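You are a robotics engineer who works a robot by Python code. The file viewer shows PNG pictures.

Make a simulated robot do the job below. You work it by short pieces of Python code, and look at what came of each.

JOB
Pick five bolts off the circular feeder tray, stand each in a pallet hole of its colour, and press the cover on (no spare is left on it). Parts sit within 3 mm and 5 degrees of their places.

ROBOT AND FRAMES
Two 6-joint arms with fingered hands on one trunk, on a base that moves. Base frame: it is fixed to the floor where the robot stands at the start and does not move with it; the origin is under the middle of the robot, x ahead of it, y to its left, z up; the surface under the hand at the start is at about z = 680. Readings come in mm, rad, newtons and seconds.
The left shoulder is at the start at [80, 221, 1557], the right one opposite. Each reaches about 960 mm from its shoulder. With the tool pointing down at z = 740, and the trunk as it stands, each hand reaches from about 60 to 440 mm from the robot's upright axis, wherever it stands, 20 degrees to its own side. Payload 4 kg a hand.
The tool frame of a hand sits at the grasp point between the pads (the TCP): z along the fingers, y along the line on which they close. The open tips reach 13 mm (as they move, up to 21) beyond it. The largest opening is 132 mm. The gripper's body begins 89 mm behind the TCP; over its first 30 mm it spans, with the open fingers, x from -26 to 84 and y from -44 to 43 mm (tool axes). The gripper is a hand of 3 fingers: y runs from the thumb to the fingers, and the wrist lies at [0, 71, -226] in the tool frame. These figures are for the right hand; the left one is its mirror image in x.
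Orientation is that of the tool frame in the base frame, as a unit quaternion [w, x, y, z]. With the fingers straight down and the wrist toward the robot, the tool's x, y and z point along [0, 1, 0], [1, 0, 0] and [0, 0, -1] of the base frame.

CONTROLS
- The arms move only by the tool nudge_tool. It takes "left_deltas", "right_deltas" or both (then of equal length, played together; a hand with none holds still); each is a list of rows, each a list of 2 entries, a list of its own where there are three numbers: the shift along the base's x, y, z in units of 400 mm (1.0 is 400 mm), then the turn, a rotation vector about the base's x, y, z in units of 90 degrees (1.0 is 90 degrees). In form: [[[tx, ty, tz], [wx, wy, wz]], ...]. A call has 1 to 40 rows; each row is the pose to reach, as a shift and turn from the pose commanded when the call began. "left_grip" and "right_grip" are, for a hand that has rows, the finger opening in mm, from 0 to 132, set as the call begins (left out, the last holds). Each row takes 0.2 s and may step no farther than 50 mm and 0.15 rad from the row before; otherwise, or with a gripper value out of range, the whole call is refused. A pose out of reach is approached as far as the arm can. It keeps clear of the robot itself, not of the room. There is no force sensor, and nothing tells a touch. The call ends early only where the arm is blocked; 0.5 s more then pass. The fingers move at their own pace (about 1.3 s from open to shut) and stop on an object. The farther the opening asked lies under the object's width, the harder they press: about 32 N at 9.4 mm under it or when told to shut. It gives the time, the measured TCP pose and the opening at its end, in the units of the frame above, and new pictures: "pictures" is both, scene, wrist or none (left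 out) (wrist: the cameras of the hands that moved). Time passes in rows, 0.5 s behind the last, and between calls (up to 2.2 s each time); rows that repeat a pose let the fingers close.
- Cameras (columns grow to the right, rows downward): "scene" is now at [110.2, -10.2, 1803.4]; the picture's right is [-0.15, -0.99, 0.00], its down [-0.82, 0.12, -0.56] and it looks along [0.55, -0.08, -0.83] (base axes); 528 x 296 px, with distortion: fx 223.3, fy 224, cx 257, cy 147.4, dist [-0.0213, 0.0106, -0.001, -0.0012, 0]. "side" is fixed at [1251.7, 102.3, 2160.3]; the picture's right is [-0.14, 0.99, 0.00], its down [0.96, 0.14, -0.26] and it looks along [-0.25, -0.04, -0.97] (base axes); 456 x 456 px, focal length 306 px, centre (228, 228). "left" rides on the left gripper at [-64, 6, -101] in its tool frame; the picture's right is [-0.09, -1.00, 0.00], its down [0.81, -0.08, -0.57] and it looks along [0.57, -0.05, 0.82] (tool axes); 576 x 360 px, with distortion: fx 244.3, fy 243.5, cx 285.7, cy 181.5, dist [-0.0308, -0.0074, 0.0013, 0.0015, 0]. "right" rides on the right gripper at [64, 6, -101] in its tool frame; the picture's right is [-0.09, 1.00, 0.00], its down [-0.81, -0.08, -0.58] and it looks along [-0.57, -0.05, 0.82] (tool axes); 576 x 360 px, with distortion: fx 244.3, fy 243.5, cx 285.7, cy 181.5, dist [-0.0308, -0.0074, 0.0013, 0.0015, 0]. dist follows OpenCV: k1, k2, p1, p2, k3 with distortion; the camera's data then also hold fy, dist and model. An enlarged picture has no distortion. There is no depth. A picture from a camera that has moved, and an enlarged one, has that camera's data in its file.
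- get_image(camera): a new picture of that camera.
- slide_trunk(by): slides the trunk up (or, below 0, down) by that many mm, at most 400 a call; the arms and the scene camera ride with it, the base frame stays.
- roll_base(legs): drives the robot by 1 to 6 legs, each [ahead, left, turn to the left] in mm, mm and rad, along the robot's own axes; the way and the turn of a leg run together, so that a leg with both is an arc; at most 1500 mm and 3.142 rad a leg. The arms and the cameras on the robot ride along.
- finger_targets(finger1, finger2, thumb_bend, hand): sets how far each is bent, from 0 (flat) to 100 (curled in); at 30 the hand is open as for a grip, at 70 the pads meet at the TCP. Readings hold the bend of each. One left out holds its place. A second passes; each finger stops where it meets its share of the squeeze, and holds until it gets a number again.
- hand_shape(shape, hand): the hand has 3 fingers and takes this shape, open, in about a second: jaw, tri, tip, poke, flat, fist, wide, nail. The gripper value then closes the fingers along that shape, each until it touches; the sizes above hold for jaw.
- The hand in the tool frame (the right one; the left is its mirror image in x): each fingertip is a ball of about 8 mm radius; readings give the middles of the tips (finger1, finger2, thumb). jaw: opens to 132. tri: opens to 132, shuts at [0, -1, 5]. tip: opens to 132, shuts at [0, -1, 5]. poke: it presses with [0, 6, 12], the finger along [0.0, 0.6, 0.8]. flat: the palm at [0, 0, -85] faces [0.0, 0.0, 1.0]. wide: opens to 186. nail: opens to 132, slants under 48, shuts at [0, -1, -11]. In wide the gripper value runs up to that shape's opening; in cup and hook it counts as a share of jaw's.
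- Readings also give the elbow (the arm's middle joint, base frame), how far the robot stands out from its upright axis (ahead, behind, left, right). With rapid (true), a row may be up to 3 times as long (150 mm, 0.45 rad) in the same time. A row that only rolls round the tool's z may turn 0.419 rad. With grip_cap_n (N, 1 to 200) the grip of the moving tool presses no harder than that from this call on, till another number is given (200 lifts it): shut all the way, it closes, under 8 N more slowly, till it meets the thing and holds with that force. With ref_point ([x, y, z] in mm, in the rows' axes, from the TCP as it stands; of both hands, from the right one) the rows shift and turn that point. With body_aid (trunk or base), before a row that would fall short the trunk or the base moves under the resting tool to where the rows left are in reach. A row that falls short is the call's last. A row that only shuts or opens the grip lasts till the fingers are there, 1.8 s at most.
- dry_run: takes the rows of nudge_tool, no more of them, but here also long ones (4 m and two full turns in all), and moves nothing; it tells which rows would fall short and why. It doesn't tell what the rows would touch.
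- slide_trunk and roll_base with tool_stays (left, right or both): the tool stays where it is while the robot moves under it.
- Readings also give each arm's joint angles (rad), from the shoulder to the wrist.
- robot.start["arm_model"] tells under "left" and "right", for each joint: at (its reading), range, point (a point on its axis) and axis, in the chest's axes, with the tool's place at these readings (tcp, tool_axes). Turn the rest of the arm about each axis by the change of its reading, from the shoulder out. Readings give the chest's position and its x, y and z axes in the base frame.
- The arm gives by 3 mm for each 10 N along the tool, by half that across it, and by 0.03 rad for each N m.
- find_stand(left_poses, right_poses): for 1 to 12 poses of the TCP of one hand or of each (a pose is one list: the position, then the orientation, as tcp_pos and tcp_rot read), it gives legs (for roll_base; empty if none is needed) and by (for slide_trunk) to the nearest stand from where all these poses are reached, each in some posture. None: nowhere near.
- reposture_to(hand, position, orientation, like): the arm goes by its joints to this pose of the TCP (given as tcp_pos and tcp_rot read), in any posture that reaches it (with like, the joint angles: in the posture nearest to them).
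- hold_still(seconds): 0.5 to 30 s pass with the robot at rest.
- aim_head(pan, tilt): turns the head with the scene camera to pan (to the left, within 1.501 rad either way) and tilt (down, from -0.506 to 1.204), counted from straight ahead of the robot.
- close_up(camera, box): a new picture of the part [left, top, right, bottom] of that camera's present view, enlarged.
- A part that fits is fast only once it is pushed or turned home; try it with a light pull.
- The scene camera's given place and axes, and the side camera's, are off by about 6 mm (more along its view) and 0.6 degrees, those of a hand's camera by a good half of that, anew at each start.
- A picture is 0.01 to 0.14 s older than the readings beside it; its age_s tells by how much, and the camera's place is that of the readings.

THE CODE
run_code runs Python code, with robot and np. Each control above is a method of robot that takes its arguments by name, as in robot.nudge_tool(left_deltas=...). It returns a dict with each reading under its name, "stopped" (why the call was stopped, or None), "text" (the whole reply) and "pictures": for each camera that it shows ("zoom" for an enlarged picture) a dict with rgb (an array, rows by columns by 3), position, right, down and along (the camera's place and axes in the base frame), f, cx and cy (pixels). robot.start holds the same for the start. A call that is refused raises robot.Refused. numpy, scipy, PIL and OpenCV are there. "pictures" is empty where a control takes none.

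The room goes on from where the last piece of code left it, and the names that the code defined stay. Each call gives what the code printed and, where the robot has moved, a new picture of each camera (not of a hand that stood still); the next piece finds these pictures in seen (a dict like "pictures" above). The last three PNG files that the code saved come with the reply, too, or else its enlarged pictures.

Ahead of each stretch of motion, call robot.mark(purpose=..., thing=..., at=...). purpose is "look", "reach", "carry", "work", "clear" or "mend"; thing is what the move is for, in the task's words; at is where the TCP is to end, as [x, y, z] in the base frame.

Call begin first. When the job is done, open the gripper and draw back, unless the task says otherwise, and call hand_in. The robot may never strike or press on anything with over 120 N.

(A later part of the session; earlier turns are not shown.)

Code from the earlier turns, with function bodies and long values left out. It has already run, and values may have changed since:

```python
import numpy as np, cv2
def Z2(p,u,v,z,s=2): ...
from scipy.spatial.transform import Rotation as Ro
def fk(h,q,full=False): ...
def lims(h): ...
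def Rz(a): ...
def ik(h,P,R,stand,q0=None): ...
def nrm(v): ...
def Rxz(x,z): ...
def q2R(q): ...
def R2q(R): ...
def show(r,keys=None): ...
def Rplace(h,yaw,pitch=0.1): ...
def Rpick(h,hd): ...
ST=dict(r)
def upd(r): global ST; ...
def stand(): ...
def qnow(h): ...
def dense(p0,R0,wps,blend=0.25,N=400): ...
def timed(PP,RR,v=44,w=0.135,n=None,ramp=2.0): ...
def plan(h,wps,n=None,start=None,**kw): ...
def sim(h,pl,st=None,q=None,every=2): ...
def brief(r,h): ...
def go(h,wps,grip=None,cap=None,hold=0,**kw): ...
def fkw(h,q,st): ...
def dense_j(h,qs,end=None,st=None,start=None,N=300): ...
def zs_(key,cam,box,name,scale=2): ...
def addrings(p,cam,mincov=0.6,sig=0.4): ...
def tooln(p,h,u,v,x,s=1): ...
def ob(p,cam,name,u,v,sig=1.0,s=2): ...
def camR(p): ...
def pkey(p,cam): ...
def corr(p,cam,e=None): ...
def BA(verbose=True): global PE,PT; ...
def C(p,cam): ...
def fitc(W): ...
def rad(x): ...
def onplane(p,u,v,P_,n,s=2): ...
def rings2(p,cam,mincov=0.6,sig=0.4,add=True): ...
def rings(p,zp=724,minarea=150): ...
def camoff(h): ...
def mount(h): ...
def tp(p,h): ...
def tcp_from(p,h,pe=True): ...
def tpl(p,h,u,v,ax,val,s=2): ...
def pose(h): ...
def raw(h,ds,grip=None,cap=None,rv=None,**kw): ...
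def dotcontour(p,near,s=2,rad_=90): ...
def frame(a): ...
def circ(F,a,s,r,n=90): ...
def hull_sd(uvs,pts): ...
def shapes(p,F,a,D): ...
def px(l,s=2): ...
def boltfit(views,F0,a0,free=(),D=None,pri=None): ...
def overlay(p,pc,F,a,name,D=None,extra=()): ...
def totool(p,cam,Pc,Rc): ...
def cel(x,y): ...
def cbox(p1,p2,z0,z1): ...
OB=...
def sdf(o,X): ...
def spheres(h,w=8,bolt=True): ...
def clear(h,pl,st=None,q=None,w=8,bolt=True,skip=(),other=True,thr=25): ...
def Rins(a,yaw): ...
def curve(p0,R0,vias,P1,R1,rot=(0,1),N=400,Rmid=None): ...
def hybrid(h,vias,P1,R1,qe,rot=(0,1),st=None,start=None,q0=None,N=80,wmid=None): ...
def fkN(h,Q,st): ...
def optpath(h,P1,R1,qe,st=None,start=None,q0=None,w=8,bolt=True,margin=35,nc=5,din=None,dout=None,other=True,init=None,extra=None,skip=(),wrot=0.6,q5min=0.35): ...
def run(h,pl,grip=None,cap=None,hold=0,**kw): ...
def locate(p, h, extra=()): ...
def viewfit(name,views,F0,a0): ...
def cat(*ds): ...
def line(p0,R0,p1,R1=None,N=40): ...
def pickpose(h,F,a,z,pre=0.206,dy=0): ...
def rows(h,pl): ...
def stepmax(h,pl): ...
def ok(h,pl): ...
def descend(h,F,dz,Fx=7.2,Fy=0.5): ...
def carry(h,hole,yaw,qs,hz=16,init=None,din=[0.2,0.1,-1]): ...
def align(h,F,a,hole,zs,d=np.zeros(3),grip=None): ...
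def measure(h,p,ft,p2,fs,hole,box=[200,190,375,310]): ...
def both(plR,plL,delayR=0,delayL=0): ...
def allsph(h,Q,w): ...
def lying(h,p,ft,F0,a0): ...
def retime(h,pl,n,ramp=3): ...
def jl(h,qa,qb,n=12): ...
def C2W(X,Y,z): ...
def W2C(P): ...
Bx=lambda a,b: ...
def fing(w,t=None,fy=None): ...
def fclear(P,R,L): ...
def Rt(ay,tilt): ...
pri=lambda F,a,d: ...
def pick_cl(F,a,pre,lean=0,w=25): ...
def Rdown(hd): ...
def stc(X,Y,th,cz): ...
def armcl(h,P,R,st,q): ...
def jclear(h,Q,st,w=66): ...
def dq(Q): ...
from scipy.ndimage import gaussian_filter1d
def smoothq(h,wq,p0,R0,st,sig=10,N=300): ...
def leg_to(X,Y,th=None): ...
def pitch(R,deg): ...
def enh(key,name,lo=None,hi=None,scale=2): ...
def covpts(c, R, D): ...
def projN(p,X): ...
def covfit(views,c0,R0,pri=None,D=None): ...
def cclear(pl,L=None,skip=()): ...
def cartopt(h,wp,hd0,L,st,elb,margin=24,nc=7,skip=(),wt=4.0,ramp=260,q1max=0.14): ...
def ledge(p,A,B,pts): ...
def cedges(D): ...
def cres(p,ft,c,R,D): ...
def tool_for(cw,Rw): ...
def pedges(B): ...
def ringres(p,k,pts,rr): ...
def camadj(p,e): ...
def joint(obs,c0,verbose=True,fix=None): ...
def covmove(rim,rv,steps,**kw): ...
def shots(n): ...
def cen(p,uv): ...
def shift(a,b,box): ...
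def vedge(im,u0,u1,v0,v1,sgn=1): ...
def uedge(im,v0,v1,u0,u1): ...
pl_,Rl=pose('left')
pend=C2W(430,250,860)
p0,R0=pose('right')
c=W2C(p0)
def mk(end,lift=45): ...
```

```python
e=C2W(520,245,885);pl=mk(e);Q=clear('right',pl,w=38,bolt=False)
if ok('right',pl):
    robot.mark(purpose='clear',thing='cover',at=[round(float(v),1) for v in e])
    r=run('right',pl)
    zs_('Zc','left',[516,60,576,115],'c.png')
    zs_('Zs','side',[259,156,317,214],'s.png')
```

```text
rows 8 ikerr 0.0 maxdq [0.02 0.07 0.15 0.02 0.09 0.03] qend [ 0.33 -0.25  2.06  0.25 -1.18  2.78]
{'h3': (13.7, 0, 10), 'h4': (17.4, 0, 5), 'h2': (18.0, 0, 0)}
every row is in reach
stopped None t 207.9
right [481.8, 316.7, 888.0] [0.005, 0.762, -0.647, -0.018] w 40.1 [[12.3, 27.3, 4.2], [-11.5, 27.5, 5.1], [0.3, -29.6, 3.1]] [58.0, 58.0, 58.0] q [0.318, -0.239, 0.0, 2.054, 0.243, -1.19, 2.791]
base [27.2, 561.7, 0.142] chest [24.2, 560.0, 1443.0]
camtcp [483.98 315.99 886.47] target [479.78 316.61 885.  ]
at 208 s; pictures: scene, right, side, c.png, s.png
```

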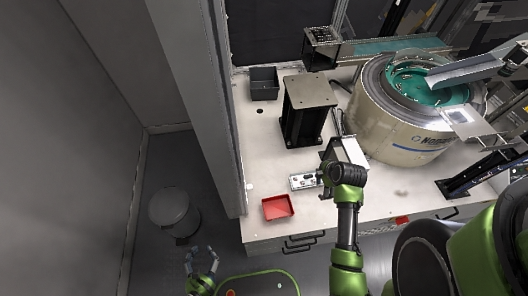

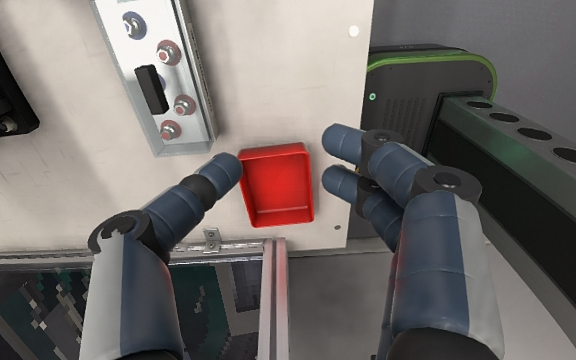

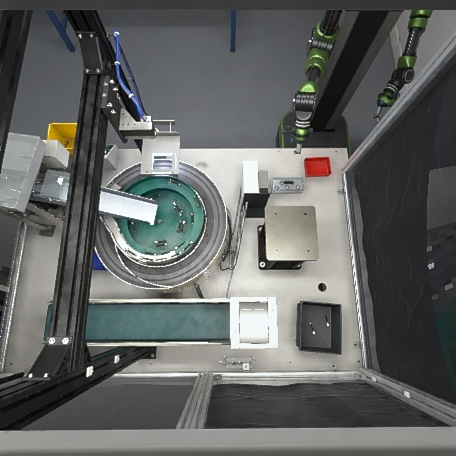

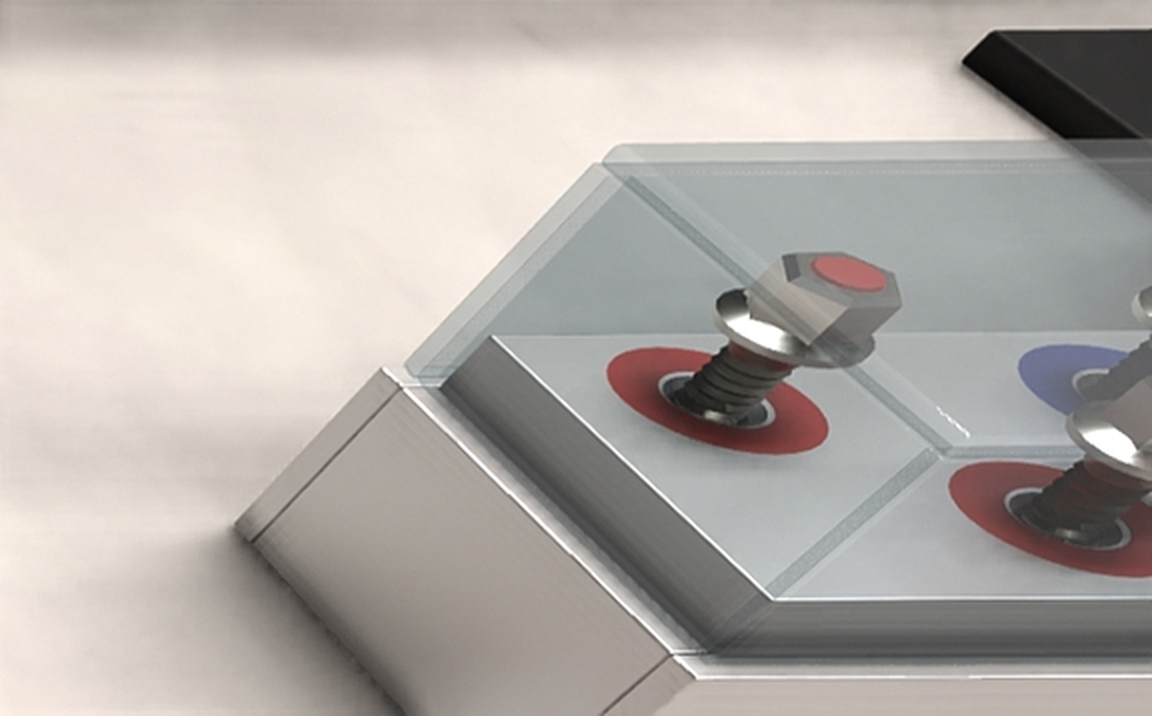

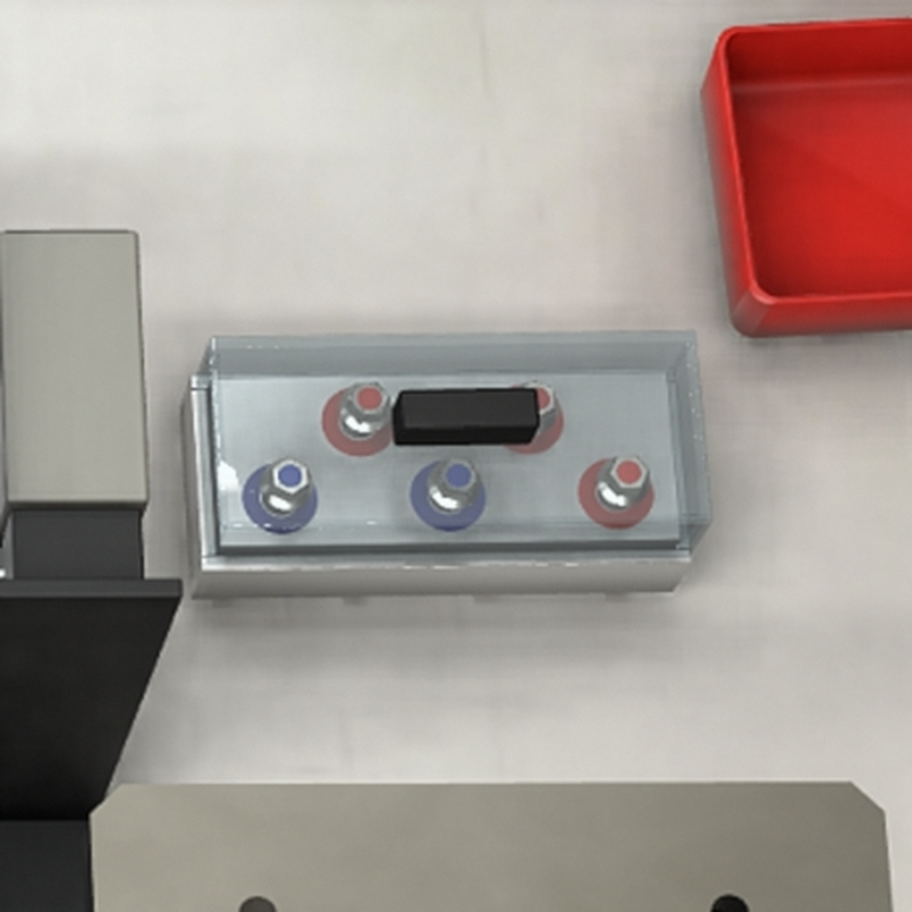

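```python
zs_('Zf','side',[88,150,238,300],'f.png')
zs_('Zr','right',[70,0,270,170],'r.png')
zs_('Zg','scene',[345,35,515,170],'g.png');None
```

```text
at 208 s; pictures: f.png, r.png, g.png
```

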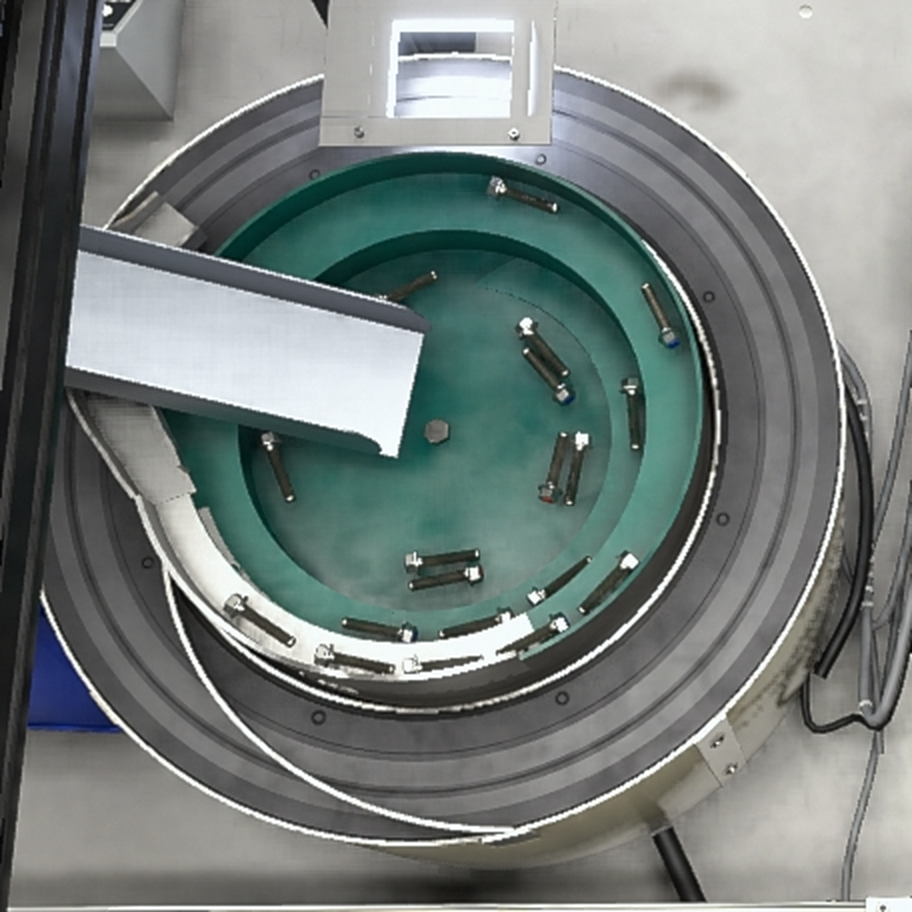

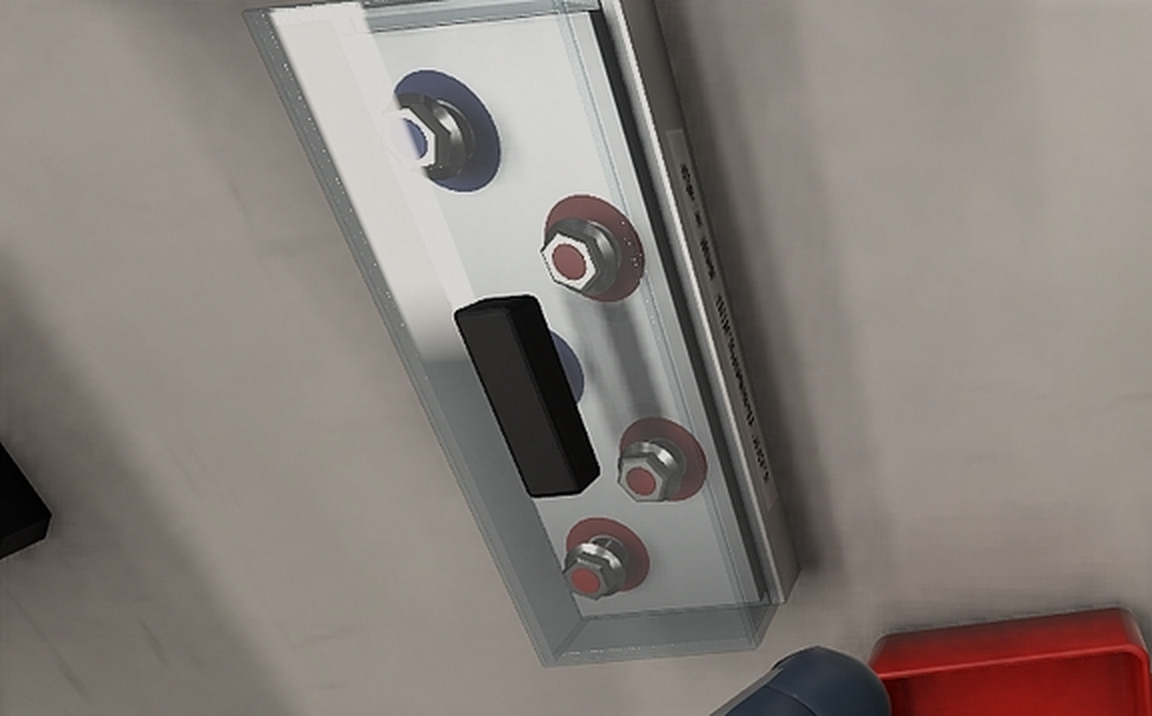

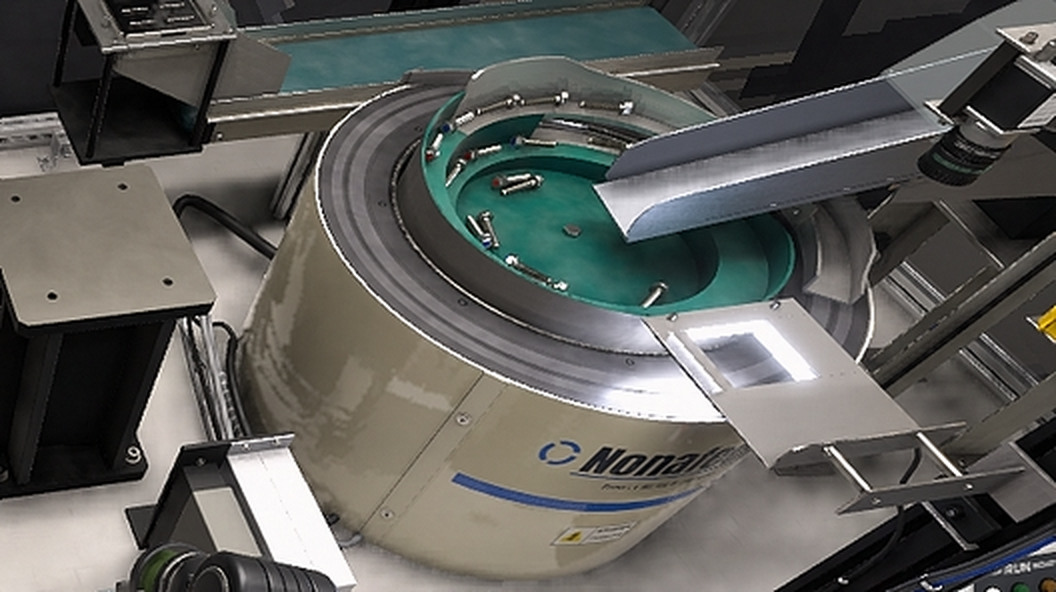

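Request:
hand_in()

```text
Handed in.
```

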